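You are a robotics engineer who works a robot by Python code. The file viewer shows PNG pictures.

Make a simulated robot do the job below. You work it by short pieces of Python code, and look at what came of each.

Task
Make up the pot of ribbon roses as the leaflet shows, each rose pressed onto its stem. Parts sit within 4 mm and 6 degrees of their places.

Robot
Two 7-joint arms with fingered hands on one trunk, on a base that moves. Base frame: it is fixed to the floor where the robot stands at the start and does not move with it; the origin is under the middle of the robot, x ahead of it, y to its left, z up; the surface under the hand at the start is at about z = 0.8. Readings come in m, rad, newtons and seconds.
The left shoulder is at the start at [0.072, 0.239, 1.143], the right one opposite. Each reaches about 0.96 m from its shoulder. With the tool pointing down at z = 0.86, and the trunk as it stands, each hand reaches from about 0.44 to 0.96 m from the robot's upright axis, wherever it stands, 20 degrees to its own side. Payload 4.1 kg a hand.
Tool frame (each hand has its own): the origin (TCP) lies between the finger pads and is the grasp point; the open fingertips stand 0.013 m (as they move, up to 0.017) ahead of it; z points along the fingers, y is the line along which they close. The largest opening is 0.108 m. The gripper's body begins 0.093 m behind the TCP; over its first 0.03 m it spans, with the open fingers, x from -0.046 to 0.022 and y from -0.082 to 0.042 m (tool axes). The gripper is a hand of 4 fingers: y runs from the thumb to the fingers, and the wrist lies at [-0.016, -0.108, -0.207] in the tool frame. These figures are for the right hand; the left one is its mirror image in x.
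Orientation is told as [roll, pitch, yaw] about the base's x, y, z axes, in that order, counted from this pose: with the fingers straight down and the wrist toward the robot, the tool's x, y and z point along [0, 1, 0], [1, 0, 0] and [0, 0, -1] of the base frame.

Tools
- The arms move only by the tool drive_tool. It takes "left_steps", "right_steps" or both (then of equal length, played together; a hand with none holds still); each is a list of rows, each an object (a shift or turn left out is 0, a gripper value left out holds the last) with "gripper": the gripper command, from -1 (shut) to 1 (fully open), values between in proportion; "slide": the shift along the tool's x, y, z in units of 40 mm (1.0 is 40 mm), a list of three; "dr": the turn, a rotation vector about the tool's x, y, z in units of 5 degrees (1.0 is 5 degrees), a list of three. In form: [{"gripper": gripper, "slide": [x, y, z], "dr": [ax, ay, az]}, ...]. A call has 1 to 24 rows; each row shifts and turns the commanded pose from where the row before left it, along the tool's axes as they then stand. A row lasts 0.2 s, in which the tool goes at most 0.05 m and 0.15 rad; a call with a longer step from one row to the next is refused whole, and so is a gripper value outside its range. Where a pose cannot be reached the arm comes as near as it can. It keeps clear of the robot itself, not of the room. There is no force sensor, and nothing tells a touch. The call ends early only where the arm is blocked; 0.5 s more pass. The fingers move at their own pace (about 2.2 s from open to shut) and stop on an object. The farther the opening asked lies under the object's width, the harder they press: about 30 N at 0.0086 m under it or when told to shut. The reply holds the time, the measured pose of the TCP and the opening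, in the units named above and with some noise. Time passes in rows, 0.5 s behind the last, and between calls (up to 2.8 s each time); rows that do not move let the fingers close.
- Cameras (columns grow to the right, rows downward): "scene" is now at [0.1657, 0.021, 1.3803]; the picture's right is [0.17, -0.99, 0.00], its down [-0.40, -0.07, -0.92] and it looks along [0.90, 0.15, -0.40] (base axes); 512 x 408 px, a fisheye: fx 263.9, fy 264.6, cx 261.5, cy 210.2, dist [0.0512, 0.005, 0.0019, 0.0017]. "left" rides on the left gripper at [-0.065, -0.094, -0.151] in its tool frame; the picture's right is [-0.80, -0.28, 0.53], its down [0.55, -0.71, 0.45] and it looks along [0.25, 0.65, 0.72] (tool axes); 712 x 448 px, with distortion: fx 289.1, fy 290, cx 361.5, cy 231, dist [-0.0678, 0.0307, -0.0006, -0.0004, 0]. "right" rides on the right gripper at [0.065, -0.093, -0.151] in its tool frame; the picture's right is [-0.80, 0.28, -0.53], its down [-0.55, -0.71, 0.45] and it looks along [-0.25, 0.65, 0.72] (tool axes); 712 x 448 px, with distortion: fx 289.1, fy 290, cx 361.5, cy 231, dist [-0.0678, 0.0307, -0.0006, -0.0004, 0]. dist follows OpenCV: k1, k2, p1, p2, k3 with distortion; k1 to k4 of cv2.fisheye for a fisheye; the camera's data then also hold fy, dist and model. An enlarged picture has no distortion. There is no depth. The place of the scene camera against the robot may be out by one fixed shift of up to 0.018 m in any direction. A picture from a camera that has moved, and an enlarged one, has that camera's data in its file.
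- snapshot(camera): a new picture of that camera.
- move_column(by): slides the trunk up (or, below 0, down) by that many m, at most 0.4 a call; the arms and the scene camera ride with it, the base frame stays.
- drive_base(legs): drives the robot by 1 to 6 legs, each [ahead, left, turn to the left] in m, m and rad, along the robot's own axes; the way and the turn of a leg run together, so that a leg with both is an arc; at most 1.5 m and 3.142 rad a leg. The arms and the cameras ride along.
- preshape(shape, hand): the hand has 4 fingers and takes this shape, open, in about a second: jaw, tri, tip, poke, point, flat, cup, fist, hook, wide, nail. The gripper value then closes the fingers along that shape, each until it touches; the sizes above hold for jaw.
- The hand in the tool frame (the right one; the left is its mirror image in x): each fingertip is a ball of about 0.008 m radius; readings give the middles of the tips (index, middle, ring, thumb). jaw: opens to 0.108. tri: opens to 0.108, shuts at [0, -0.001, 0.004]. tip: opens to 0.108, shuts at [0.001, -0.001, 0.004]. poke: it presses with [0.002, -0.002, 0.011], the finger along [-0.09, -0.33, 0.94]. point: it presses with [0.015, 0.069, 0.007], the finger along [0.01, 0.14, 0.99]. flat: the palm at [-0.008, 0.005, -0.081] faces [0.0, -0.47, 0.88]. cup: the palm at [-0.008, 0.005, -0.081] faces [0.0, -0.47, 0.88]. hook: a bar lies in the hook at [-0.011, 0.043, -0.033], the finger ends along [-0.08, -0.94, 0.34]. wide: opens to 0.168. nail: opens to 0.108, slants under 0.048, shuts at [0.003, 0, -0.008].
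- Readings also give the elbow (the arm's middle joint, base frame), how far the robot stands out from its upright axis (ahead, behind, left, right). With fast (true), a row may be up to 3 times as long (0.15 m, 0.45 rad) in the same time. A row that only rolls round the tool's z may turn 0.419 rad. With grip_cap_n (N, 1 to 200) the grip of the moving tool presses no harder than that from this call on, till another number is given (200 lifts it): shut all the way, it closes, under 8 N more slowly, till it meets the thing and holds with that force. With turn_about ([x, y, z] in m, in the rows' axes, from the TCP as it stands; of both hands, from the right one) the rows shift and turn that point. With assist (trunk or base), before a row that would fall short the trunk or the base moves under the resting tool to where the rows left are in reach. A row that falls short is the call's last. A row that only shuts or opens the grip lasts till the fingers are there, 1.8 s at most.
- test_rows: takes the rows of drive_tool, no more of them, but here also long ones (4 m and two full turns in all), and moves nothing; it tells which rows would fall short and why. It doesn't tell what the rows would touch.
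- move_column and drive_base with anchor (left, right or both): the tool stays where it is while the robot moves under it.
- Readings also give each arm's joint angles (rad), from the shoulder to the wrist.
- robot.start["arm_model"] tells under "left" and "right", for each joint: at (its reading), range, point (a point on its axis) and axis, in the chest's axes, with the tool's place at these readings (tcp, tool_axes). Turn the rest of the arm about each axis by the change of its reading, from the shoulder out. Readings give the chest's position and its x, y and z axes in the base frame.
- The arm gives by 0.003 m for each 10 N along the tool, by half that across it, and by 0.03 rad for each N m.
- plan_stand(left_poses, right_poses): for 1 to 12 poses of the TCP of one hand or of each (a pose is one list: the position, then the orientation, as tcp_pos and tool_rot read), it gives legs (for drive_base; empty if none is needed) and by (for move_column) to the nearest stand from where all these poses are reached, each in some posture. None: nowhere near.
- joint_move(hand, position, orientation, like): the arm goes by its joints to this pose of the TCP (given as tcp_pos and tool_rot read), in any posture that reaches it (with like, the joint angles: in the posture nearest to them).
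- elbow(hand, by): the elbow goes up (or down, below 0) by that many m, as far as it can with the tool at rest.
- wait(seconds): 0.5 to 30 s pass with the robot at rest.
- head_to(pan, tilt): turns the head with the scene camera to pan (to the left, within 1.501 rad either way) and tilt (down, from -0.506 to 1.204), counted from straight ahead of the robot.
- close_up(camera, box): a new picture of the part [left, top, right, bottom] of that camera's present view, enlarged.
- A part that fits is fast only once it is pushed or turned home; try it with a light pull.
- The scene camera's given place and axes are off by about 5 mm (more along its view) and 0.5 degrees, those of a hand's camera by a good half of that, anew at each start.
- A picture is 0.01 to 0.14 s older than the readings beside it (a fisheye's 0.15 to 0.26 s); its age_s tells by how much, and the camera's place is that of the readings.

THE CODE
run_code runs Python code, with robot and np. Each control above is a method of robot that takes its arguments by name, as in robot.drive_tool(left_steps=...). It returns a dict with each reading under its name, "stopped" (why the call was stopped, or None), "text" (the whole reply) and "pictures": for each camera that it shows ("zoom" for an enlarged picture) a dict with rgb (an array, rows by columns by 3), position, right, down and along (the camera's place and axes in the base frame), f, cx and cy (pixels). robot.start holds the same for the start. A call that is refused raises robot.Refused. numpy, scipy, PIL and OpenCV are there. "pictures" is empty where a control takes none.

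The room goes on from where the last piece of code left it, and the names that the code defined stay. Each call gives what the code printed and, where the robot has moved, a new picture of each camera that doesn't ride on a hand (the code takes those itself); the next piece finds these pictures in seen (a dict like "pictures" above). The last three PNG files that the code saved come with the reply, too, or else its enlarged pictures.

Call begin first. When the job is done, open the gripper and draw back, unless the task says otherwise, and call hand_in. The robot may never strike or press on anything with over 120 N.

Request:
begin()

```text
The code runs in /workdir/runs/start0.
time: 0.0
left_tcp_pos: [0.4976, 0.4562, 1.0859]
left_tool_rot: [0.001, 0.001, 0.001]
left_opening: 0.1076
left_shape: jaw
left_fingertips: [[-0.0089, 0.0609, 0.0041], [0.0097, 0.0617, 0.0039], [0.0269, 0.0614, 0.0003], [0.0066, -0.0615, 0.0025]]
left_joint angles: [0.089, 1.553, 0.358, 2.288, 1.412, -1.435, 0.744]
left_elbow: [0.1138, 0.6208, 1.153]
right_tcp_pos: [0.6693, -0.0764, 1.0782]
right_tool_rot: [-0.001, 0.003, -0.001]
right_opening: 0.108
right_shape: jaw
right_fingertips: [[0.0092, 0.0612, 0.0045], [-0.0095, 0.0619, 0.004], [-0.0282, 0.0617, -0.0004], [-0.0072, -0.0617, 0.002]]
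right_joint angles: [1.447, 0.784, -0.838, 1.607, -2.098, 1.651, -2.159]
right_elbow: [0.4408, -0.3899, 1.1894]
trunk travel left (down, up): [-0.65, 0.29]
robot x, y, heading: [0.005, -0.0017, 0.001]
stands out: [0.751, 0.289, 0.695, 0.469]
chest position: [0.0051, -0.0002, 1.1429]
chest axes: [[1.0, 0.0, -0.0036], [0.0, 1.0, -0.0014], [0.0036, 0.0014, 1.0]]
head pan, tilt: [0.171, 0.41]
at 0 s; pictures: scene
```

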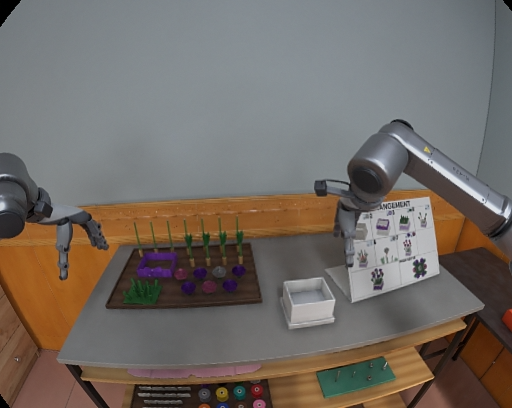

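```python
from PIL import Image
import cv2
def save(p,name,scale=1):
    im=Image.fromarray(np.asarray(p['rgb']).astype(np.uint8))
    if scale!=1: im=im.resize((int(im.width*scale),int(im.height*scale)),Image.LANCZOS)
    im.save(name)
print(robot.start.keys())
print({k:(v if k!='rgb' else v.shape) for k,v in robot.start['pictures']['scene'].items()})
r=robot.close_up(camera='scene',box=[320,185,450,310]); save(r['pictures']['zoom'],'a.png')
print(r['text'])
r=robot.close_up(camera='scene',box=[100,200,270,320]); save(r['pictures']['zoom'],'b.png')
print(r['pictures']['zoom']['rgb'].shape)
r=robot.snapshot(camera='right'); save(r['pictures']['right'],'c.png')
print(robot.start['arm_model'])
```

```text
dict_keys(['stopped', 'text', 'time', 'left_tcp_pos', 'left_tool_rot', 'left_opening', 'left_shape', 'left_fingertips', 'left_joint angles', 'left_elbow', 'right_tcp_pos', 'right_tool_rot', 'right_opening', 'right_shape', 'right_fingertips', 'right_joint angles', 'right_elbow', 'trunk travel left (down, up)', 'robot x, y, heading', 'stands out', 'chest position', 'chest axes', 'head pan, tilt', 'pictures', 'arm_model'])
{'position': array([0.1657, 0.021 , 1.3803]), 'right': array([ 1.694e-01, -9.856e-01,  7.000e-04]), 'down': array([-0.3959, -0.0687, -0.9157]), 'along': array([ 0.9025,  0.1548, -0.4018]), 'f': 263.9, 'cx': 261.5, 'cy': 210.2, 'fy': 264.6, 'dist': array([0.0512, 0.005 , 0.0019, 0.0017]), 'model': 'fisheye', 'age_s': 0.174, 'rgb': (408, 512, 3)}
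2.98 times; it has an f, cx and cy of its own
(512, 512, 3)
{'left': {'at': [0.08849, 1.55404, 0.35709, 2.2883, 1.41145, -1.43536, 0.74386], 'range': [[-1.15192, 2.96706], [-0.40143, 2.56563], [-2.56563, 2.56563], [0.03491, 2.51327], [-2.86234, 2.86234], [-2.00713, 2.00713], [-3.00197, 3.00197]], 'point': [[0.0658, 0.1641, 0.0008], [0.0678, 0.2376, 0.001], [0.0709, 0.3524, -0.0007], [0.1068, 0.6197, 0.0091], [0.196, 0.5722, 0.053], [0.3796, 0.4694, 0.1548], [0.413, 0.4695, 0.1111]], 'axis': [[0.0011, -0.9549, -0.2968], [0.9958, -0.0262, 0.0881], [-0.0276, -0.9995, 0.0142], [0.4302, -0.0247, -0.9024], [-0.6617, 0.6714, -0.3338], [-0.538, -0.7352, -0.4123], [-0.6068, -0.0017, 0.7949]], 'slides': [False, False, False, False, False, False, False], 'tcp': [0.4892, 0.4536, -0.0515], 'tool_axes': [[-0.0002, 1.0, 0.0019], [1.0, 0.0002, 0.0062], [0.0062, 0.0019, -1.0]]}, 'right': {'at': [1.4474, 0.78348, -0.83758, 1.60675, -2.09754, 1.65021, -2.15967], 'range': [[-1.15192, 2.96706], [-0.40143, 2.56563], [-2.56563, 2.56563], [0.03491, 2.51327], [-2.86234, 2.86234], [-2.00713, 2.00713], [-3.00197, 3.00197]], 'point': [[0.0658, -0.1672, 0.0003], [0.0873, -0.2352, 0.0185], [0.1883, -0.2899, 0.0226], [0.4371, -0.392, 0.0449], [0.5067, -0.3186, 0.0888], [0.5515, -0.0964, 0.1459], [0.5849, -0.0963, 0.1022]], 'axis': [[-0.0011, -0.9557, 0.2942], [-0.1197, -0.292, -0.9489], [0.8785, -0.4763, 0.0358], [-0.2206, -0.3381, 0.9149], [0.3919, 0.8282, 0.4006], [-0.6613, 0.5563, -0.5033], [0.6065, 0.0017, -0.7951]], 'slides': [False, False, False, False, False, False, False], 'tcp': [0.661, -0.0798, -0.0604], 'tool_axes': [[-0.0002, 1.0, 0.0019], [1.0, 0.0002, 0.0059], [0.0059, 0.002, -1.0]]}}
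at 0 s; pictures: a.png, b.png, c.png
```

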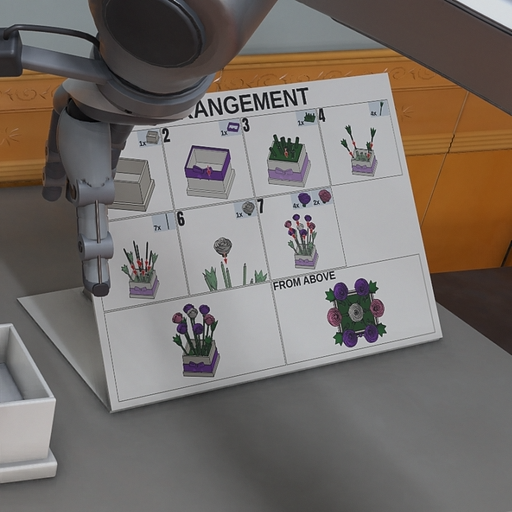

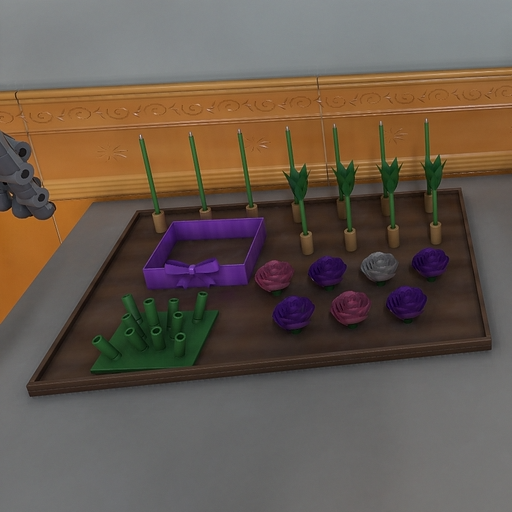

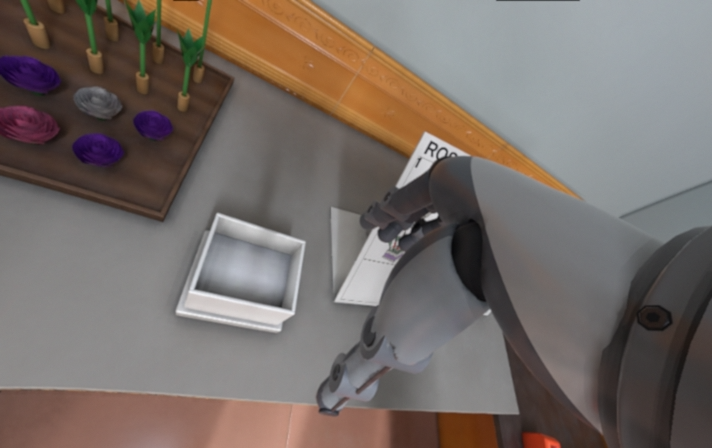

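```python
from scipy.spatial.transform import Rotation as Rot
np.set_printoptions(precision=4,suppress=True,linewidth=160)
R0=np.array([[0,1,0],[1,0,0],[0,0,-1.]]).T
def rpy2R(r): return Rot.from_euler('xyz',r).as_matrix()@R0
def R2rpy(R): return Rot.from_matrix(R@R0.T).as_euler('xyz')
S={'last':robot.start}
def upd(r):
    if 'left_tcp_pos' in r: S['last']=r
    return r
def pose(h):
    r=S['last']; return np.array(r[h+'_tcp_pos']),rpy2R(r[h+'_tool_rot'])
def mkrows(p0,Ra,p1,Rb,step=0.04,ang=0.13,n=None):
    rv=Rot.from_matrix(Ra.T@Rb).as_rotvec()
    if n is None: n=int(max(1,np.ceil(np.linalg.norm(p1-p0)/step),np.ceil(np.linalg.norm(rv)/ang)))
    rows=[];R=Ra.copy();dR=Rot.from_rotvec(rv/n).as_matrix()
    for i in range(n):
        rows.append({'slide':list(map(float,R.T@(p1-p0)/n/0.04)),'dr':list(map(float,rv/n/np.radians(5)))})
        R=R@dR
    return rows
p,R=pose('right')
rows=mkrows(p,R,np.array([0.5,-0.40,1.09]),R)
print(robot.test_rows(right_steps=rows)['text'])
r=upd(robot.drive_tool(right_steps=rows)); print(r['text'])
r=upd(robot.head_to(pan=-0.25,tilt=0.5)); print(r['text']); print(r['pictures'].keys())
```

```text
every row is in reach
right fingertips at the last pose, as now bent (base frame): [[0.56, -0.393, 1.086], [0.561, -0.412, 1.086], [0.561, -0.43, 1.09], [0.438, -0.409, 1.088]]
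time: 3.2
left_tcp_pos: [0.4977, 0.4557, 1.0866]
left_tool_rot: [-0.001, 0.001, 0.001]
left_opening: 0.1076
left_shape: jaw
left_fingertips: [[-0.0089, 0.0609, 0.0041], [0.0097, 0.0617, 0.0039], [0.0269, 0.0614, 0.0003], [0.0066, -0.0615, 0.0025]]
left_joint angles: [0.094, 1.559, 0.351, 2.283, 1.417, -1.433, 0.742]
left_elbow: [0.1108, 0.6225, 1.1511]
right_tcp_pos: [0.4984, -0.4021, 1.0906]
right_tool_rot: [-0.002, 0.003, -0.001]
right_opening: 0.108
right_shape: jaw
right_fingertips: [[0.0092, 0.0612, 0.0045], [-0.0095, 0.0619, 0.004], [-0.0282, 0.0617, -0.0004], [-0.0072, -0.0617, 0.002]]
right_joint angles: [0.768, 1.89, -0.501, 2.004, -1.491, 1.103, -2.599]
right_elbow: [0.1103, -0.5995, 1.2747]
right joints allow a turn about the tool's z of: [5.76, -0.175]
trunk travel left (down, up): [-0.65, 0.29]
robot x, y, heading: [0.005, -0.0017, 0.001]
stands out: [0.58, 0.289, 0.694, 0.679]
chest position: [0.0016, 0.0003, 1.141]
chest axes: [[1.0, -0.0001, -0.0023], [0.0001, 1.0, -0.0002], [0.0023, 0.0002, 1.0]]
head pan, tilt: [0.171, 0.41]
time: 4.5
left_tcp_pos: [0.498, 0.4556, 1.0868]
left_tool_rot: [-0.001, 0.001, 0.001]
left_opening: 0.1076
left_shape: jaw
left_fingertips: [[-0.0089, 0.0609, 0.0041], [0.0097, 0.0617, 0.0039], [0.0269, 0.0614, 0.0003], [0.0066, -0.0615, 0.0025]]
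left_joint angles: [0.096, 1.559, 0.349, 2.281, 1.417, -1.433, 0.742]
left_elbow: [0.1108, 0.6225, 1.1511]
right_tcp_pos: [0.4985, -0.4021, 1.0905]
right_tool_rot: [-0.002, 0.003, -0.001]
right_opening: 0.108
right_shape: jaw
right_fingertips: [[0.0092, 0.0612, 0.0045], [-0.0095, 0.0619, 0.004], [-0.0282, 0.0617, -0.0004], [-0.0072, -0.0617, 0.002]]
right_joint angles: [0.768, 1.89, -0.501, 2.004, -1.491, 1.105, -2.599]
right_elbow: [0.1103, -0.5995, 1.2747]
trunk travel left (down, up): [-0.65, 0.29]
robot x, y, heading: [0.005, -0.0017, 0.001]
stands out: [0.58, 0.289, 0.694, 0.679]
chest position: [0.0017, 0.0002, 1.141]
chest axes: [[1.0, 0.0, -0.0023], [0.0, 1.0, -0.0001], [0.0023, 0.0001, 1.0]]
head pan, tilt: [-0.248, 0.497]
dict_keys([])
at 4 s; pictures: scene
```

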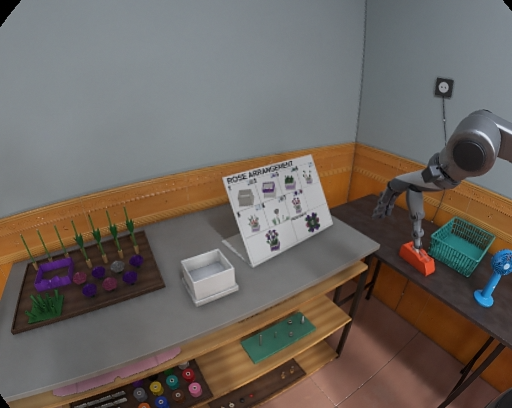

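```python
def zoom(cam,box,name=None,scale=1):
    r=robot.close_up(camera=cam,box=[int(b) for b in box]); p=r['pictures']['zoom']
    if name: save(p,name,scale)
    return p
zoom('scene',[220,150,340,270],'a.png',2)
zoom('scene',[225,165,285,225],'b.png',2)
zoom('scene',[265,160,325,220],'c.png',2)
```

```text
at 4 s; pictures: a.png, b.png, c.png
```

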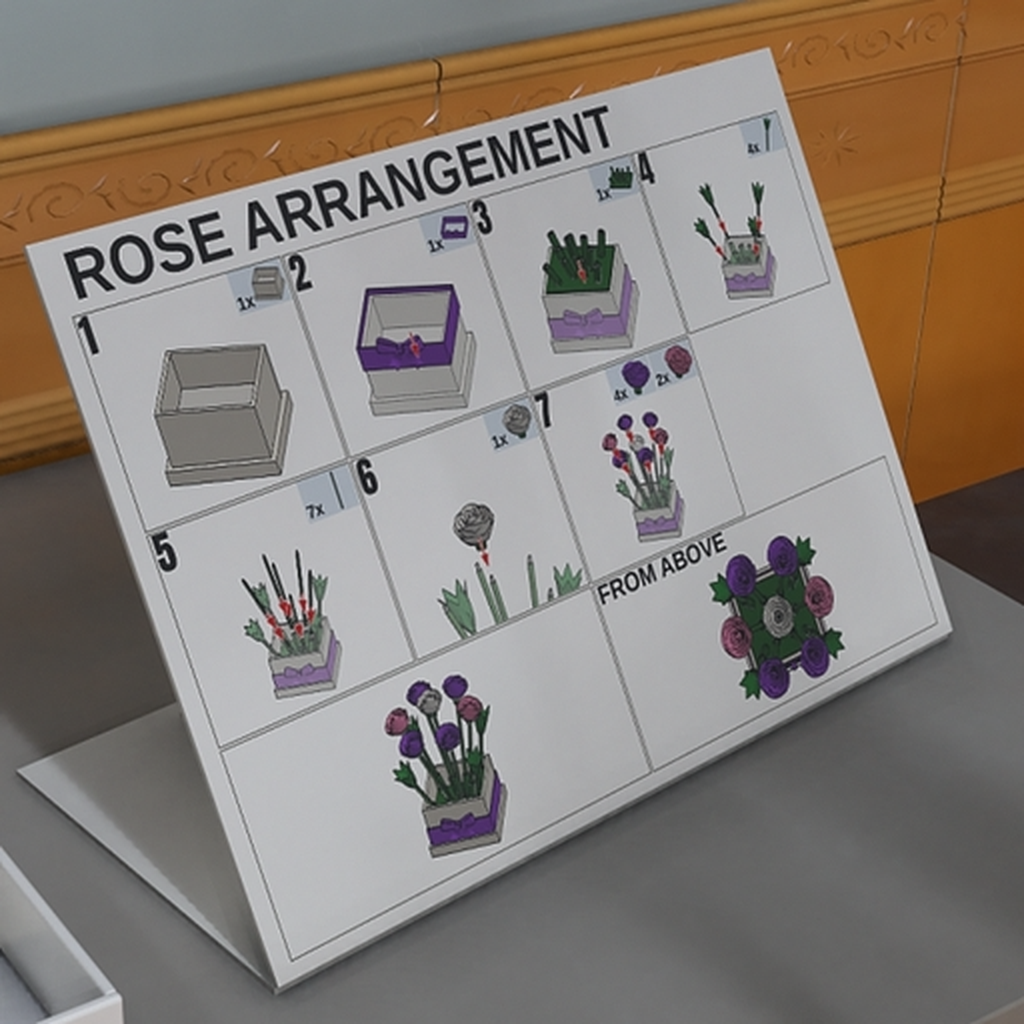

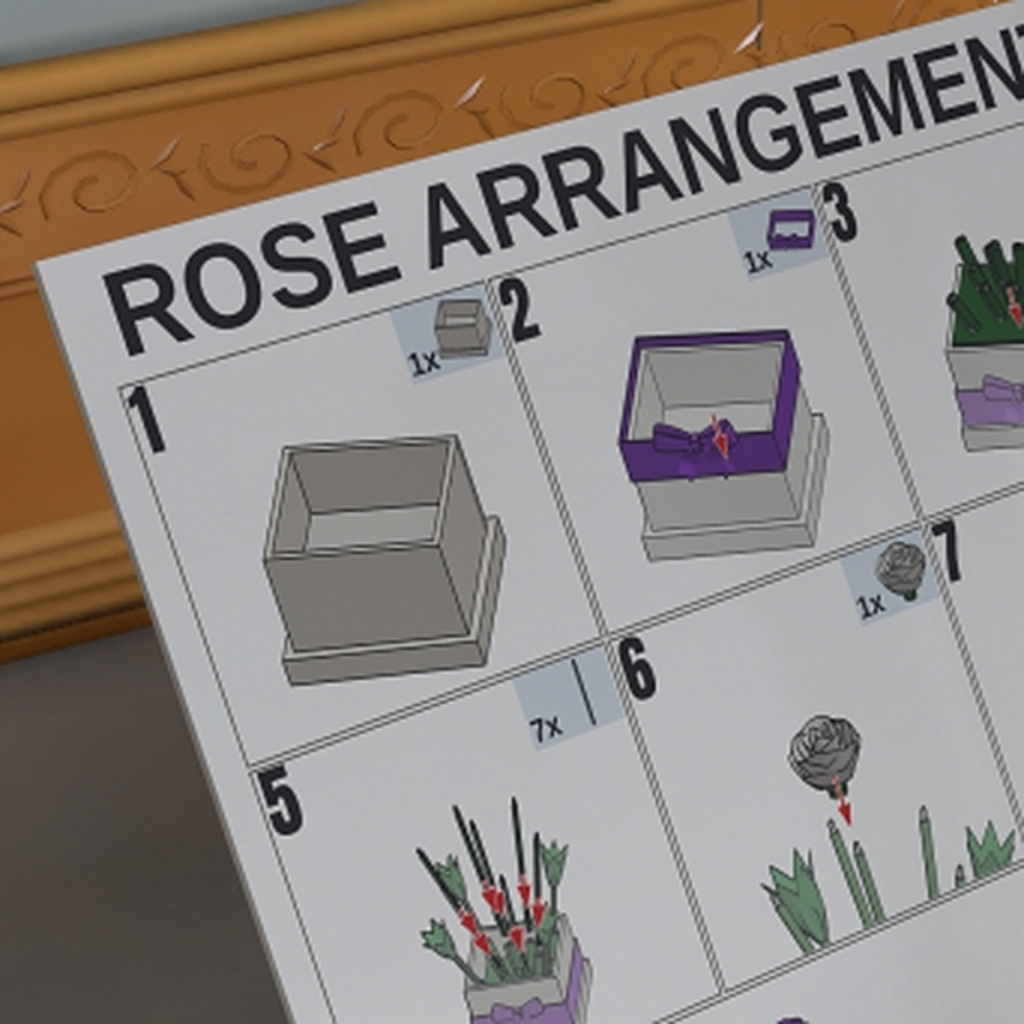

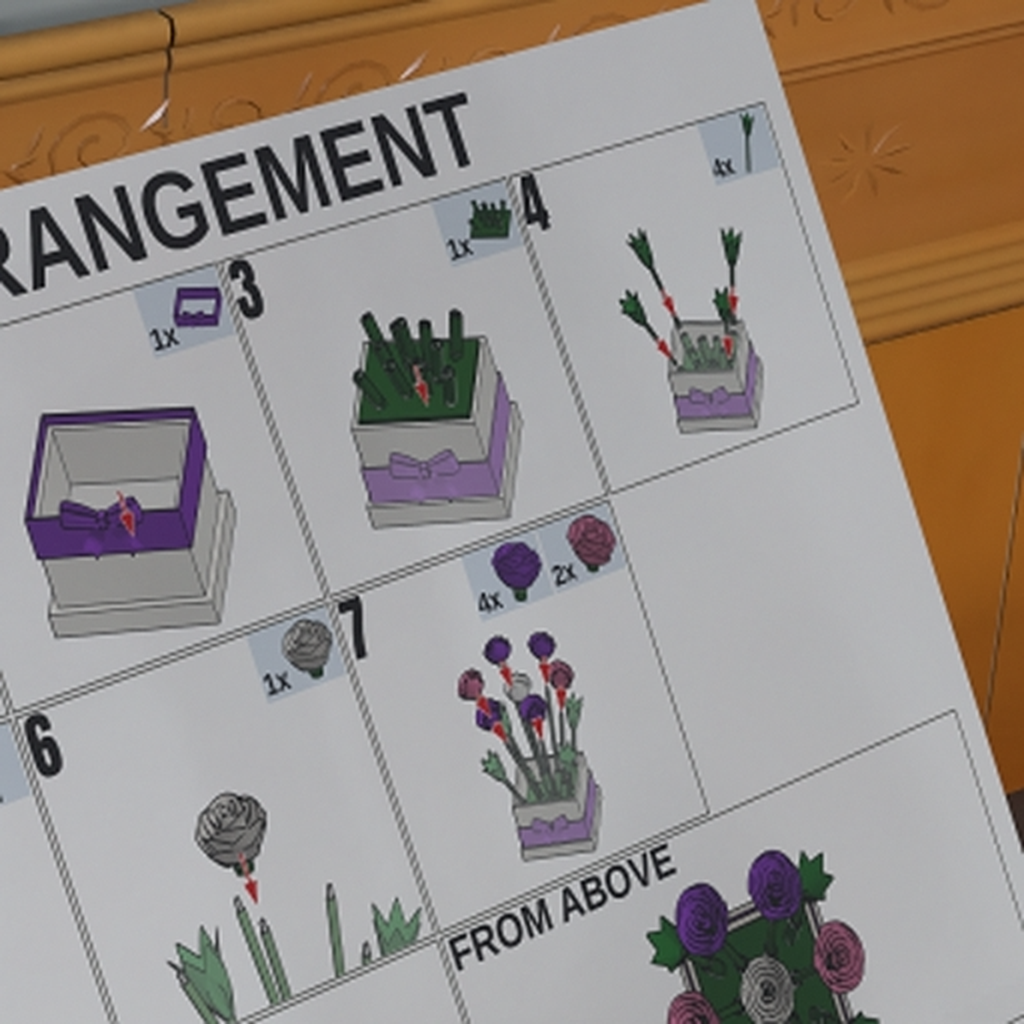

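```python
import time
zoom('scene',[295,205,330,240],'a.png',2)
zoom('scene',[255,222,290,257],'b.png',2)
zoom('scene',[175,245,245,310],'c.png',2)
```

```text
at 4 s; pictures: a.png, b.png, c.png
```

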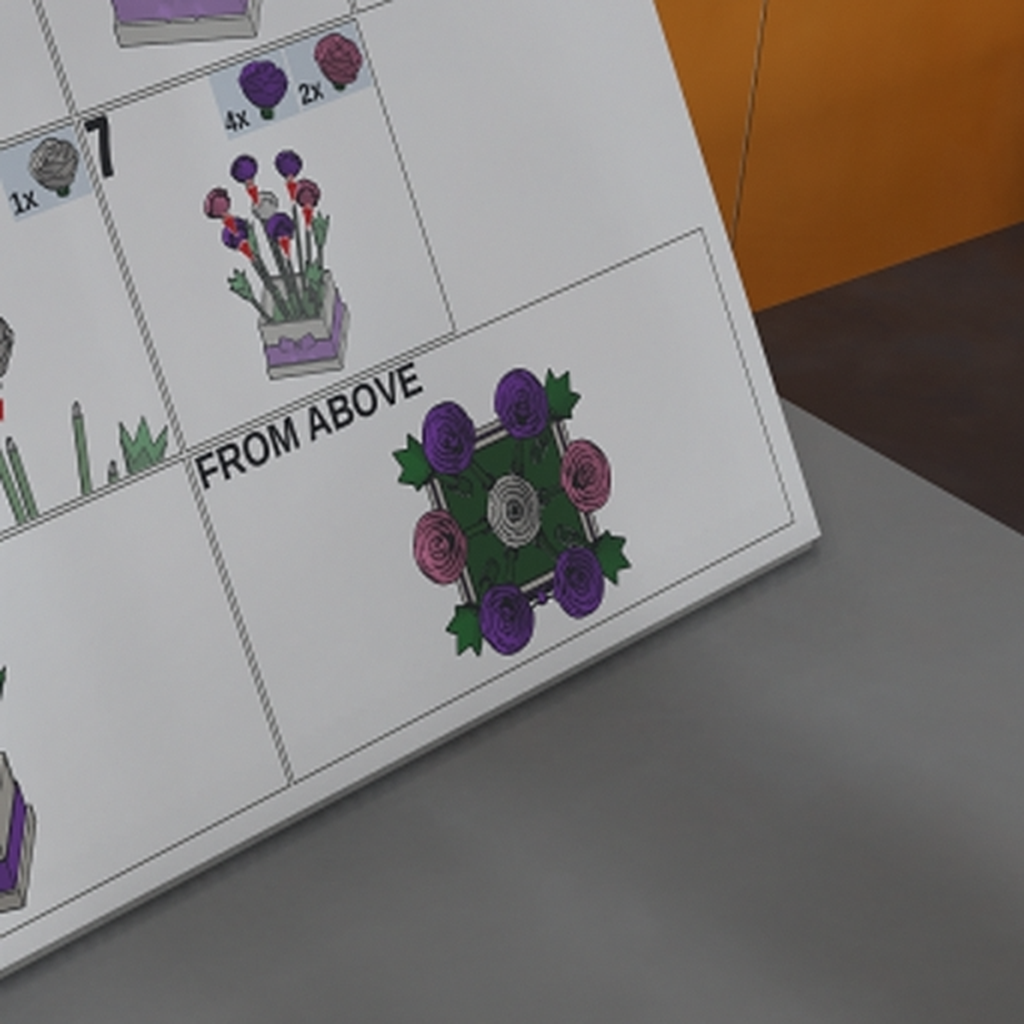

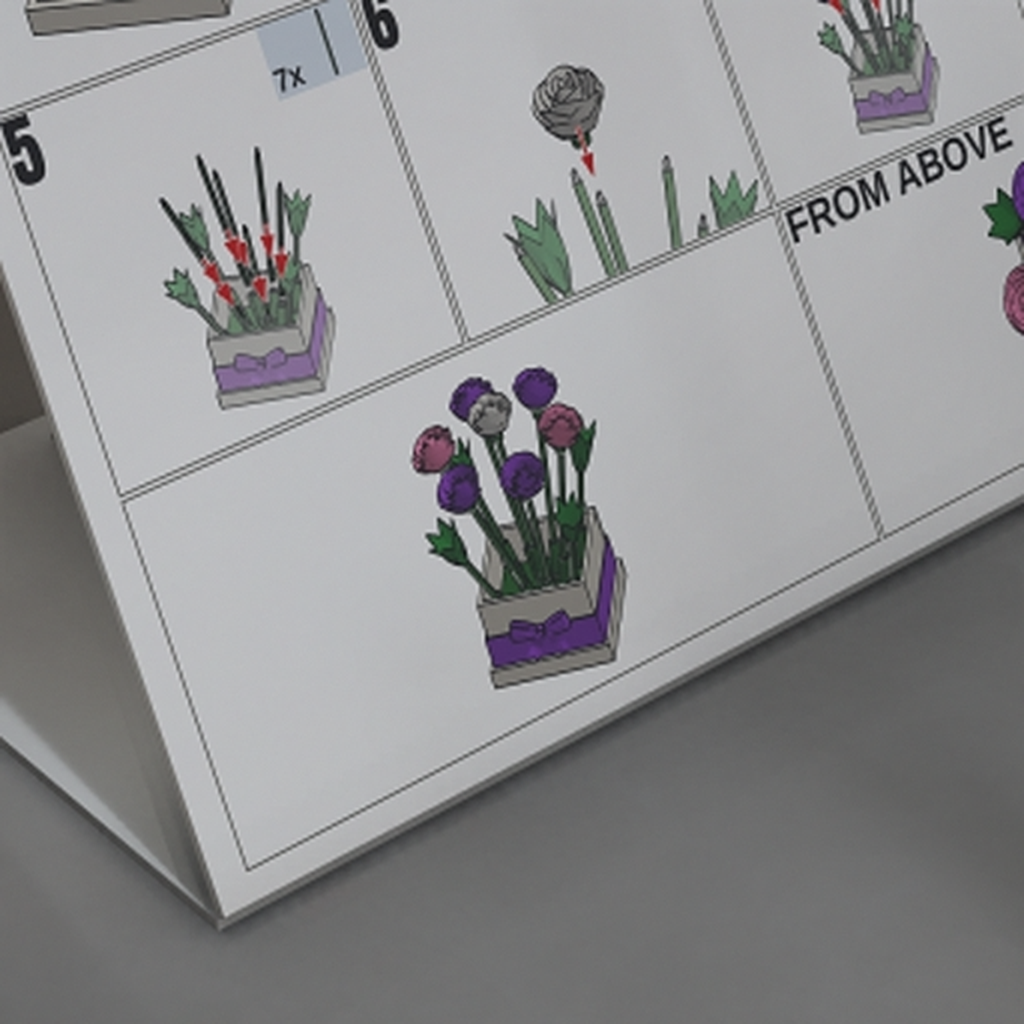

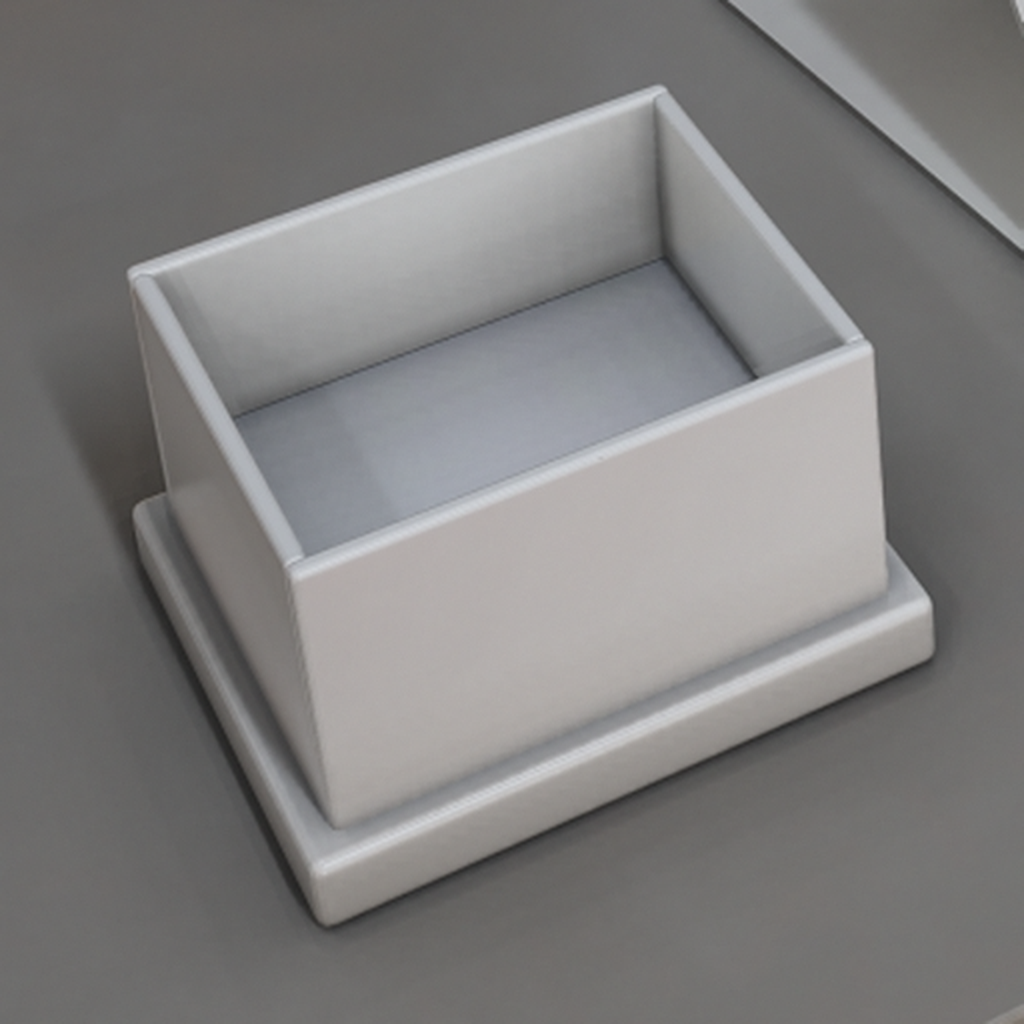

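```python
def camR(p): return np.array([p['right'],p['down'],p['along']]).T
def ray(p,u,v):
    fy=p.get('fy',p['f'])
    K=np.array([[p['f'],0,p['cx']],[0,fy,p['cy']],[0,0,1.]])
    pt=np.array([[[u,v]]],float)
    if p.get('model')=='fisheye': x,y=cv2.fisheye.undistortPoints(pt,K,np.array(p['dist'],float))[0,0]
    elif 'dist' in p and np.any(p['dist']): x,y=cv2.undistortPointsIter(pt,K,np.array(p['dist'],float),None,None,(3,50,1e-9))[0,0]
    else: x,y=(u-p['cx'])/p['f'],(v-p['cy'])/fy
    d=camR(p)@np.array([x,y,1.]); return np.array(p['position'],float),d/np.linalg.norm(d)
def proj(p,X):
    X=np.atleast_2d(np.array(X,float)); Xc=(X-p['position'])@camR(p)
    fy=p.get('fy',p['f'])
    K=np.array([[p['f'],0,p['cx']],[0,fy,p['cy']],[0,0,1.]])
    if p.get('model')=='fisheye': uv=cv2.fisheye.projectPoints(Xc[:,None,:].copy(),np.zeros(3),np.zeros(3),K,np.array(p['dist'],float))[0][:,0]
    elif 'dist' in p and np.any(p['dist']): uv=cv2.projectPoints(Xc.copy(),np.zeros(3),np.zeros(3),K,np.array(p['dist'],float))[0][:,0]
    else: uv=np.c_[Xc[:,0]/Xc[:,2]*p['f']+p['cx'],Xc[:,1]/Xc[:,2]*fy+p['cy']]
    return uv
def onz(p,u,v,z):
    o,d=ray(p,u,v); return o+d*(z-o[2])/d[2]
def tri(rays):
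    A=np.zeros((3,3));b=np.zeros(3)
    for o,d in rays:
        M=np.eye(3)-np.outer(d,d);A+=M;b+=M@o
    X=np.linalg.solve(A,b)
    return X,[float(np.linalg.norm(np.cross(X-o,d))) for o,d in rays]
pz=zoom('scene',[175,245,245,310])
print({k:v for k,v in pz.items() if k!='rgb'})
for uv in [(328,928),(934,655),(135,548)]: print(onz(pz,uv[0]/2,uv[1]/2,0.8))
for z in (0.85,0.86,0.87):
  print(z,[onz(pz,uv[0]/2,uv[1]/2,z) for uv in [(292,570),(872,343),(662,86),(128,272)]])
r=upd(robot.head_to(pan=0.45,tilt=0.65))
p=robot.snapshot(camera='scene')['pictures']['scene']
print({k:v for k,v in p.items() if k!='rgb'})
```

```text
{'position': array([ 0.1598, -0.0268,  1.369 ]), 'right': array([-0.2452, -0.9695,  0.0007]), 'down': array([-0.4648,  0.117 , -0.8776]), 'along': array([ 0.8508, -0.2155, -0.4793]), 'f': 1767.4, 'cx': 623.2, 'cy': -219.7, 'age_s': 0.17}
[0.6703 0.0299 0.8   ]
[ 0.7117 -0.0977  0.8   ]
[0.7864 0.069  0.8   ]
0.85 [array([0.7173, 0.0298, 0.85  ]), array([ 0.7561, -0.0938,  0.85  ]), array([ 0.8595, -0.059 ,  0.85  ]), array([0.8201, 0.064 , 0.85  ])]
0.86 [array([0.7066, 0.0287, 0.86  ]), array([ 0.7446, -0.0925,  0.86  ]), array([ 0.8461, -0.0584,  0.86  ]), array([0.8074, 0.0623, 0.86  ])]
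0.87 [array([0.6958, 0.0277, 0.87  ]), array([ 0.7331, -0.0912,  0.87  ]), array([ 0.8326, -0.0577,  0.87  ]), array([0.7947, 0.0605, 0.87  ])]
{'position': array([0.1467, 0.0453, 1.3526]), 'right': array([ 0.4343, -0.9008, -0.0009]), 'down': array([-0.5473, -0.2631, -0.7945]), 'along': array([ 0.7154,  0.3455, -0.6072]), 'f': 263.9, 'cx': 261.5, 'cy': 210.2, 'fy': 264.6, 'dist': array([0.0512, 0.005 , 0.0019, 0.0017]), 'model': 'fisheye', 'age_s': 0.175}
at 6 s; pictures: scene, 015_zoom.png
```

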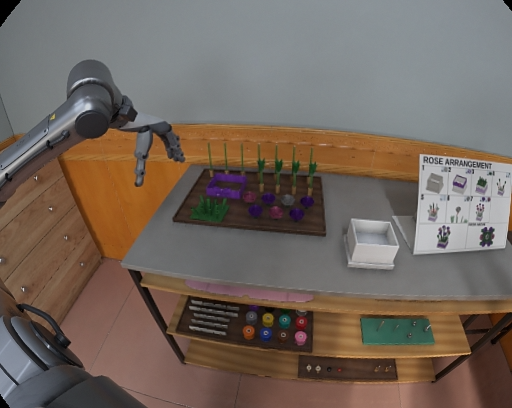

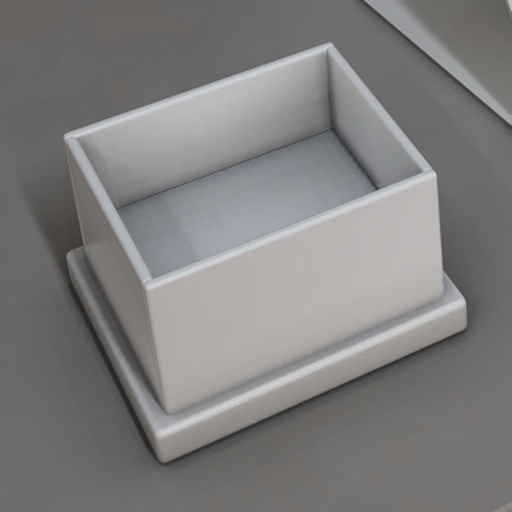

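```python
pa=zoom('scene',[185,165,255,235],'a.png',2)
pb=zoom('scene',[240,140,330,230],'b.png',2)
pc=zoom('scene',[195,135,255,195],'c.png',2)
for uv in [(174,219),(325,235),(322,177),(203,169),(123,266),(512,299)]: print(uv,onz(p,*uv,0.8))
```

```text
(174, 219) [0.6242 0.6072 0.8   ]
(325, 235) [0.7691 0.1257 0.8   ]
(322, 177) [1.1158 0.2295 0.8   ]
(203, 169) [0.9562 0.725  0.8   ]
(123, 266) [0.3827 0.6073 0.8   ]
(512, 299) [ 0.7294 -0.5058  0.8   ]
at 6 s; pictures: a.png, b.png, c.png
```

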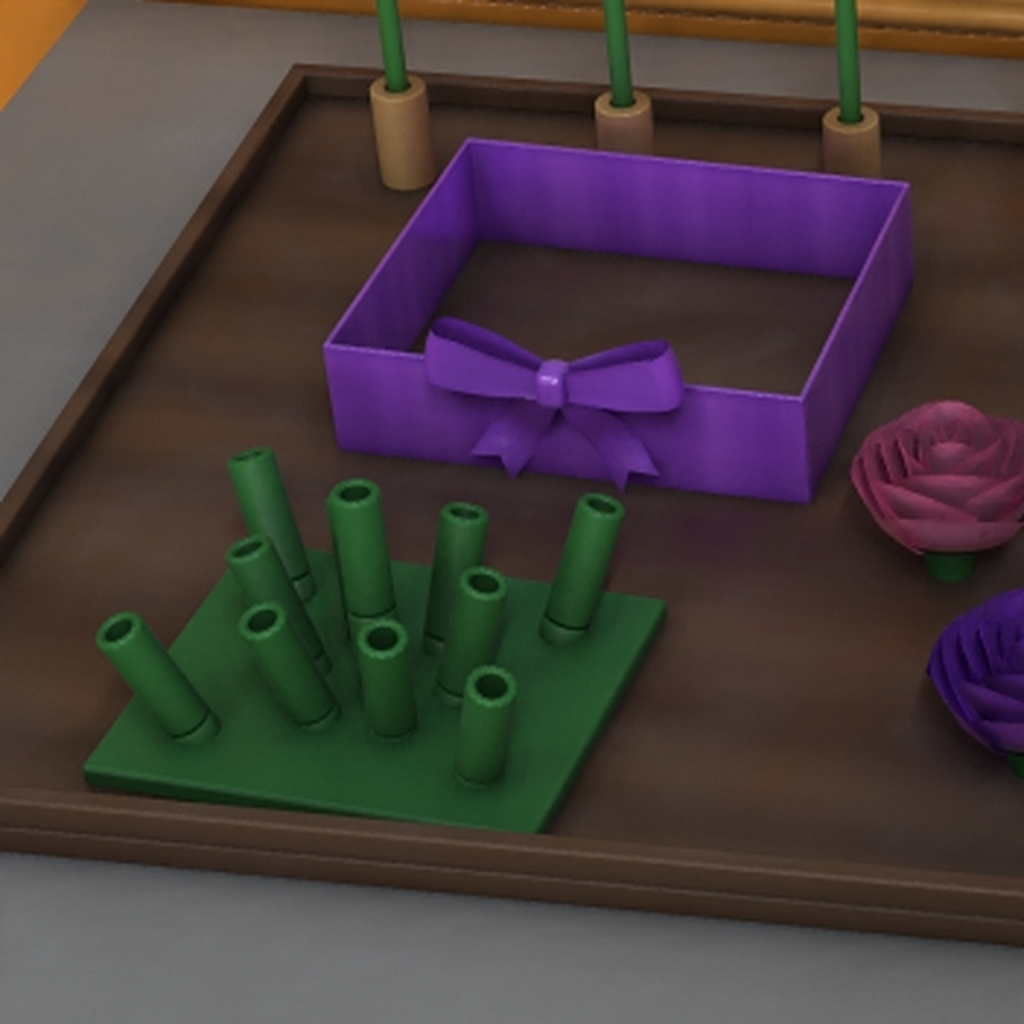

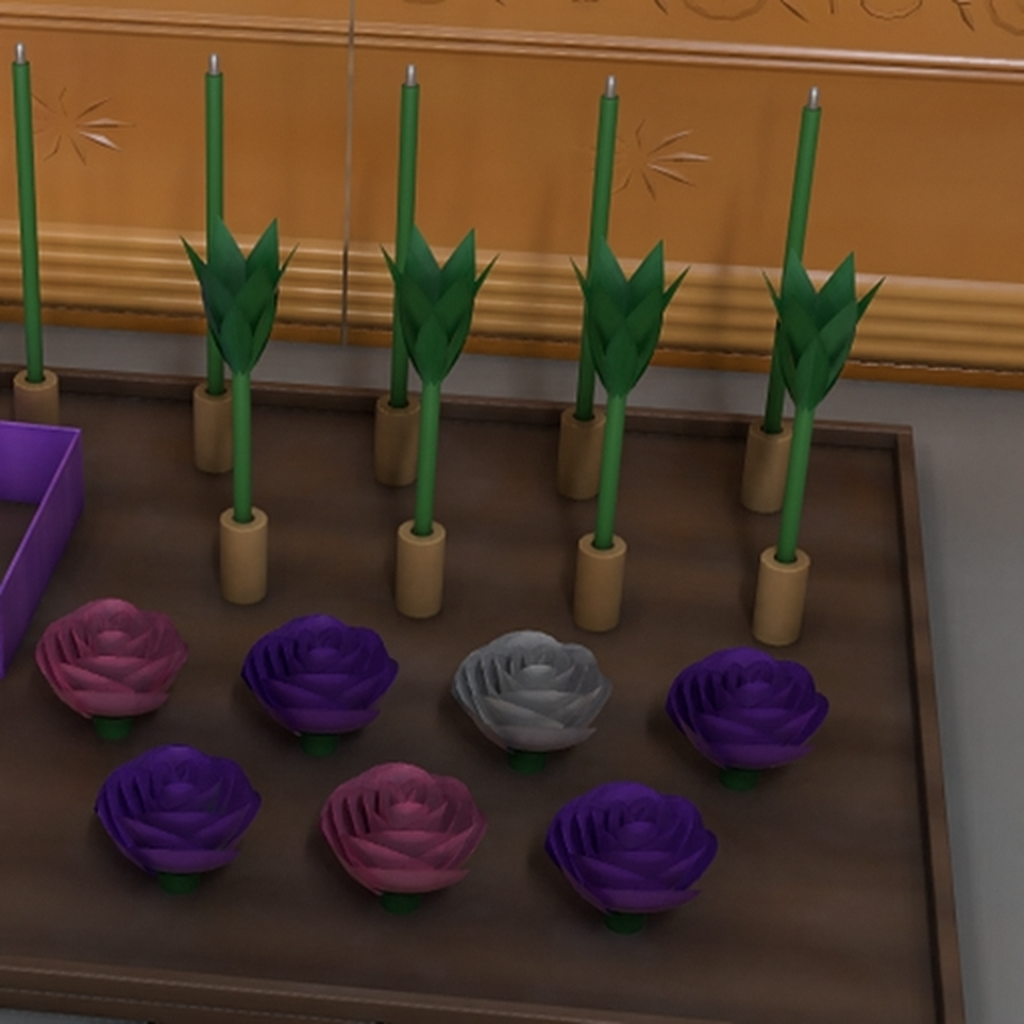

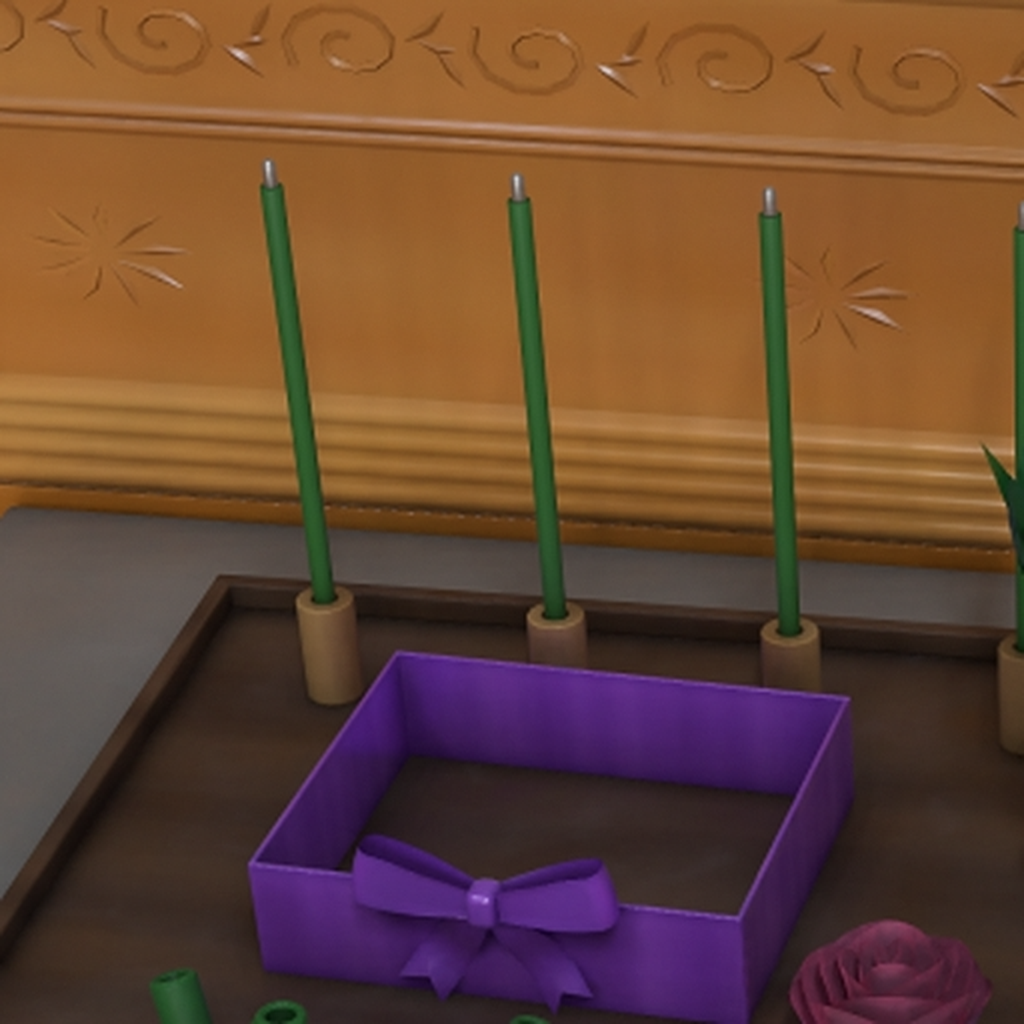

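```python
for uv in [(416,256),(506,248),(392,216)]: print(uv,onz(p,*uv,0.8))
r=upd(robot.move_column(by=0.15)); print(r['stopped'])
r=upd(robot.drive_base(legs=[[0,0,0.30]])); print(r['stopped'],r['robot x, y, heading'])
r=upd(robot.drive_base(legs=[[0.15,-0.04,0]])); print(r['text'])
r=upd(robot.head_to(pan=0.0,tilt=0.8))
```

```text
(416, 256) [ 0.7952 -0.1689  0.8   ]
(506, 248) [ 0.9816 -0.5495  0.8   ]
(392, 216) [ 0.97   -0.0777  0.8   ]
None
None [-0.0002, 0.0011, 0.305]
time: 11.9
left_tcp_pos: [0.4914, 0.5898, 1.2367]
left_tool_rot: [0.0, 0.003, 0.306]
left_opening: 0.1076
left_shape: jaw
left_fingertips: [[-0.0089, 0.0609, 0.0041], [0.0097, 0.0617, 0.0039], [0.0269, 0.0614, 0.0003], [0.0066, -0.0615, 0.0025]]
left_joint angles: [0.096, 1.56, 0.349, 2.281, 1.417, -1.431, 0.742]
left_elbow: [0.0743, 0.6341, 1.3025]
right_tcp_pos: [0.7492, -0.2288, 1.2393]
right_tool_rot: [0.001, 0.005, 0.305]
right_opening: 0.108
right_shape: jaw
right_fingertips: [[0.0092, 0.0612, 0.0045], [-0.0095, 0.0619, 0.004], [-0.0282, 0.0617, -0.0004], [-0.0072, -0.0617, 0.002]]
right_joint angles: [0.843, 1.892, -0.581, 2.007, -1.491, 1.1, -2.599]
right_elbow: [0.435, -0.5312, 1.4255]
trunk travel left (down, up): [-0.798, 0.142]
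robot x, y, heading: [0.1503, 0.0037, 0.3]
stands out: [0.582, 0.289, 0.693, 0.679]
chest position: [0.1557, 0.0067, 1.2906]
chest axes: [[0.954, 0.2997, -0.0038], [-0.2997, 0.954, 0.0004], [0.0038, 0.0008, 1.0]]
head pan, tilt: [0.449, 0.651]
at 13 s; pictures: scene
```

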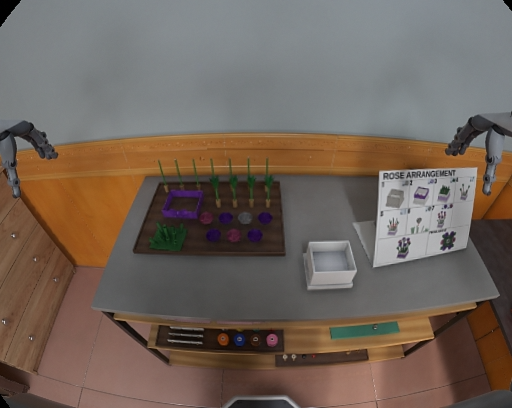

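```python
lib=r'''
import numpy as np, cv2, time, pickle
from PIL import Image, ImageDraw
from scipy.spatial.transform import Rotation as Rot
from scipy.optimize import least_squares
TH=0.305
RT=Rot.from_euler('z',TH).as_matrix()   # table -> base
def unit(v): v=np.array(v,float); return v/np.linalg.norm(v)
def rv(v): return Rot.from_rotvec(np.array(v,float)).as_matrix()
def Rdeg(roll=0,pitch=0,yaw=0): return Rot.from_euler('xyz',np.radians([roll,pitch,yaw])).as_matrix()@R0
def R2deg(R): return np.degrees(Rot.from_matrix(R@R0.T).as_euler('xyz'))
def pose(h):
    r=S['last']; return RT.T@np.array(r[h+'_tcp_pos']),RT.T@rpy2R(r[h+'_tool_rot'])
def conv(p,cam):
    q=dict(p)
    for k in ('position','right','down','along'): q[k]=RT.T@np.array(p[k],float)
    q['cam']=cam
    return q
AM=robot.start['arm_model']
def fk(h,q,allp=False):
    m=AM[h]; R=np.eye(3); t=np.zeros(3); pts=[];axs=[]
    for i in range(7):
        a=unit(m['axis'][i]); p=np.array(m['point'][i]); Ri=rv(a*(q[i]-m['at'][i]))
        pts.append(R@p+t); axs.append(R@a)
        t=t+R@(p-Ri@p); R=R@Ri
    P=R@np.array(m['tcp'])+t; U,_,V=np.linalg.svd(np.array(m['tool_axes']).T); Rt=R@U@V
    return (P,Rt,np.array(pts),np.array(axs)) if allp else (P,Rt)
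def chest():
    r=S['last']; return RT.T@np.array(r['chest position']),RT.T@np.array(r['chest axes']).T
def ik(h,p,R,q0=None,ch=None,margin=0.05,it=150):
    c,Rc=ch if ch is not None else chest()
    pc=Rc.T@(np.array(p)-c); Rg=Rc.T@R
    q=np.array(S['last'][h+'_joint angles'] if q0 is None else q0,float); rg=np.array(AM[h]['range'])
    for k in range(it):
        P,Rt,pts,axs=fk(h,q,True)
        e=np.r_[pc-P,0.3*Rot.from_matrix(Rg@Rt.T).as_rotvec()]
        if np.linalg.norm(e)<2e-4: break
        J=np.r_[np.cross(axs,P-pts).T,0.3*axs.T]
        w=np.ones(7)
        for _ in range(2):
            Jw=J*w; dq=w*(Jw.T@np.linalg.solve(Jw@Jw.T+1e-4*np.eye(6),e))
            w=np.where(((q<=rg[:,0]+margin+1e-6)&(dq<0))|((q>=rg[:,1]-margin-1e-6)&(dq>0)),0,w)
        dq*=min(1,0.25/max(1e-9,np.abs(dq).max()))
        q=np.clip(q+dq,rg[:,0]+margin,rg[:,1]-margin)
    return q,float(np.linalg.norm(e))
def rowsto(h,wps,step=0.04,ang=0.13,start=None):
    p,R=start if start is not None else pose(h); rows=[]
    for p1,R1 in wps:
        p1=np.array(p1,float); rows+=mkrows(p,R,p1,R1,step,ang); p,R=p1,R1
    return rows
def st(h):
    p,R=pose(h); r=S['last']
    print(h,'p',p,'rpy',R2deg(R).round(2),'open',r[h+'_opening'],'q',r[h+'_joint angles'],'t',r['time'])
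def drive(h,rows,**kw):
    for i in range(0,len(rows),24):
        r=upd(robot.drive_tool(**{h+'_steps':rows[i:i+24]},**kw))
        if r['stopped']: print('STOPPED',r['stopped']); return r
    return r
def test(h,p,R):
    p0,Ra=pose(h); rows=mkrows(p0,Ra,np.array(p,float),R,step=0.08,ang=0.26)
    return robot.test_rows(**{h+'_steps':rows})['text']
def go(h,p=None,R=None,step=0.04,ang=0.13,fix=0,**kw):
    p0,Ra=pose(h); p=p0 if p is None else np.array(p,float); R=Ra if R is None else R
    r=drive(h,rowsto(h,[(p,R)],step,ang),**kw)
    for i in range(fix):
        if r['stopped']: break
        r=drive(h,rowsto(h,[(p,R)],step,ang))
    return r
def gval(o): return float(np.clip(o/0.108*2-1,-1,1))
def grip(h,g,n=1,**kw): return drive(h,[{'gripper':float(g)}]+[{}]*(n-1),**kw)
def snap(cam,name=None,scale=1):
    p=conv(robot.snapshot(camera=cam)['pictures'][cam],cam)
    if name: save(p,name,scale)
    return p
def zoom(cam,box,name=None,scale=1):
    p=conv(robot.close_up(camera=cam,box=[int(round(b)) for b in box])['pictures']['zoom'],cam)
    if name: save(p,name,scale)
    return p
'''
open('lib1.py','w').write(lib); exec(lib)
st('left');st('right')
for h in ('left','right'):
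    P,Rt=fk(h,S['last'][h+'_joint angles']); c,Rc=chest(); print(c+Rc@P,R2deg(Rc@Rt))
r=robot.snapshot(camera='left'); print(r.keys(), r['text'])
A=np.array([np.r_[(lambda p:np.r_[p['position'],p['along']])(snap('left'))] for i in range(6)]); print(A)
A=[]
for i in range(5):
    r=upd(robot.wait(seconds=0.5)); A.append(np.r_[r['left_tcp_pos'],r['left_tool_rot'],r['robot x, y, heading']])
print(np.array(A))
p=snap('scene')
for uv in [(134,253),(285,255),(281,182),(92,307),(498,294),(305,289),(353,288)]: print(uv,onz(p,*uv,0.8))
print(p['position'],chest()[0])
```

```text
left p [0.6441 0.4149 1.2381] rpy [0.   0.06 0.06] open 0.1076 q [0.096, 1.56, 0.349, 2.281, 1.417, -1.433, 0.742] t 13.2
right p [ 0.6436 -0.442   1.2403] rpy [0.06 0.17 0.  ] open 0.108 q [0.841, 1.894, -0.581, 2.009, -1.489, 1.1, -2.599] t 13.2
[0.6392 0.4148 1.2401] [ 0.0587 -0.0477  0.0062]
[ 0.6387 -0.4422  1.2415] [0.0195 0.0916 0.0208]
dict_keys(['stopped', 'text', 'taken', 'pictures']) taken
[[ 0.55    0.3508  1.388   0.6492  0.2476 -0.7192]
 [ 0.55    0.3508  1.388   0.6492  0.2476 -0.7192]
 [ 0.55    0.3508  1.388   0.6492  0.2476 -0.7192]
 [ 0.55    0.3508  1.388   0.6492  0.2476 -0.7192]
 [ 0.55    0.3508  1.388   0.6492  0.2476 -0.7192]
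 [ 0.55    0.3508  1.388   0.6492  0.2476 -0.7192]]
[[ 0.4896  0.5892  1.238  -0.002   0.001   0.306   0.1501  0.0037  0.3   ]
 [ 0.4896  0.5891  1.2381 -0.002   0.001   0.306   0.1501  0.0037  0.3   ]
 [ 0.4896  0.5891  1.2381 -0.002   0.001   0.306   0.1501  0.0037  0.3   ]
 [ 0.4896  0.5891  1.2381  0.      0.001   0.306   0.1501  0.0037  0.3   ]
 [ 0.4896  0.5891  1.2381 -0.002   0.001   0.306   0.1501  0.0037  0.3   ]]
(134, 253) [0.7627 0.3877 0.8   ]
(285, 255) [ 0.7661 -0.1136  0.8   ]
(281, 182) [ 1.1214 -0.119   0.8   ]
(92, 307) [0.5549 0.4735 0.8   ]
(498, 294) [ 0.5593 -0.8576  0.8   ]
(305, 289) [ 0.6455 -0.1654  0.8   ]
(353, 288) [ 0.642  -0.3105  0.8   ]
[ 0.295  -0.0395  1.4879] [ 0.1484 -0.0391  1.2918]
at 16 s; pictures: scene
```

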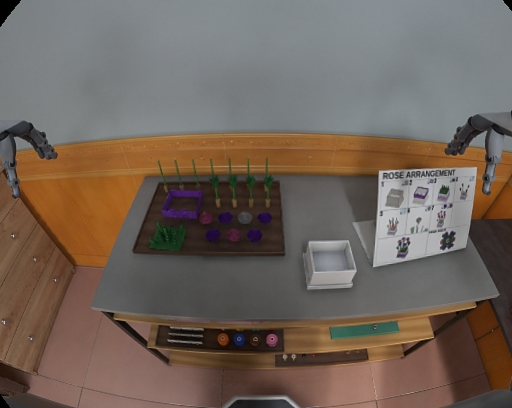

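```python
print(test('left',[0.70,0.22,1.08],Rdeg()))
go('left',[0.70,0.22,1.08],Rdeg(),fix=1); st('left')
p=snap('left','a.png',1.5)
z=zoom('left',[300,150,420,270],'b.png'); print({k:(v if k!='rgb' else v.shape) for k,v in z.items()})
z=zoom('left',[100,50,600,400],'c.png'); print({k:(v if k!='rgb' else v.shape) for k,v in z.items()})
```

```text
every row is in reach
left fingertips at the last pose, as now bent (base frame): [[0.66, 0.43, 1.076], [0.656, 0.448, 1.076], [0.65, 0.466, 1.08], [0.539, 0.409, 1.078]]
left p [0.6991 0.2208 1.0801] rpy [-0.    0.17  0.  ] open 0.1077 q [0.653, 1.119, -0.639, 2.423, 0.763, -1.59, 1.194] t 19.4
{'position': array([0.6069, 0.1553, 1.2314]), 'right': array([-0.2847, -0.7981, -0.5309]), 'down': array([-0.7057,  0.5494, -0.4474]), 'along': array([ 0.6487,  0.2474, -0.7197]), 'f': 1078.5, 'cx': 361.4, 'cy': 303.3, 'age_s': 0.027, 'rgb': (449, 712, 3), 'cam': 'left'}
{'position': array([0.6069, 0.1553, 1.2314]), 'right': array([-0.2847, -0.7981, -0.5309]), 'down': array([-0.7057,  0.5494, -0.4474]), 'along': array([ 0.6487,  0.2474, -0.7197]), 'f': 357.8, 'cx': 370.2, 'cy': 231.7, 'age_s': 0.027, 'rgb': (449, 712, 3), 'cam': 'left'}
at 19 s; pictures: scene, a.png, b.png, c.png
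```

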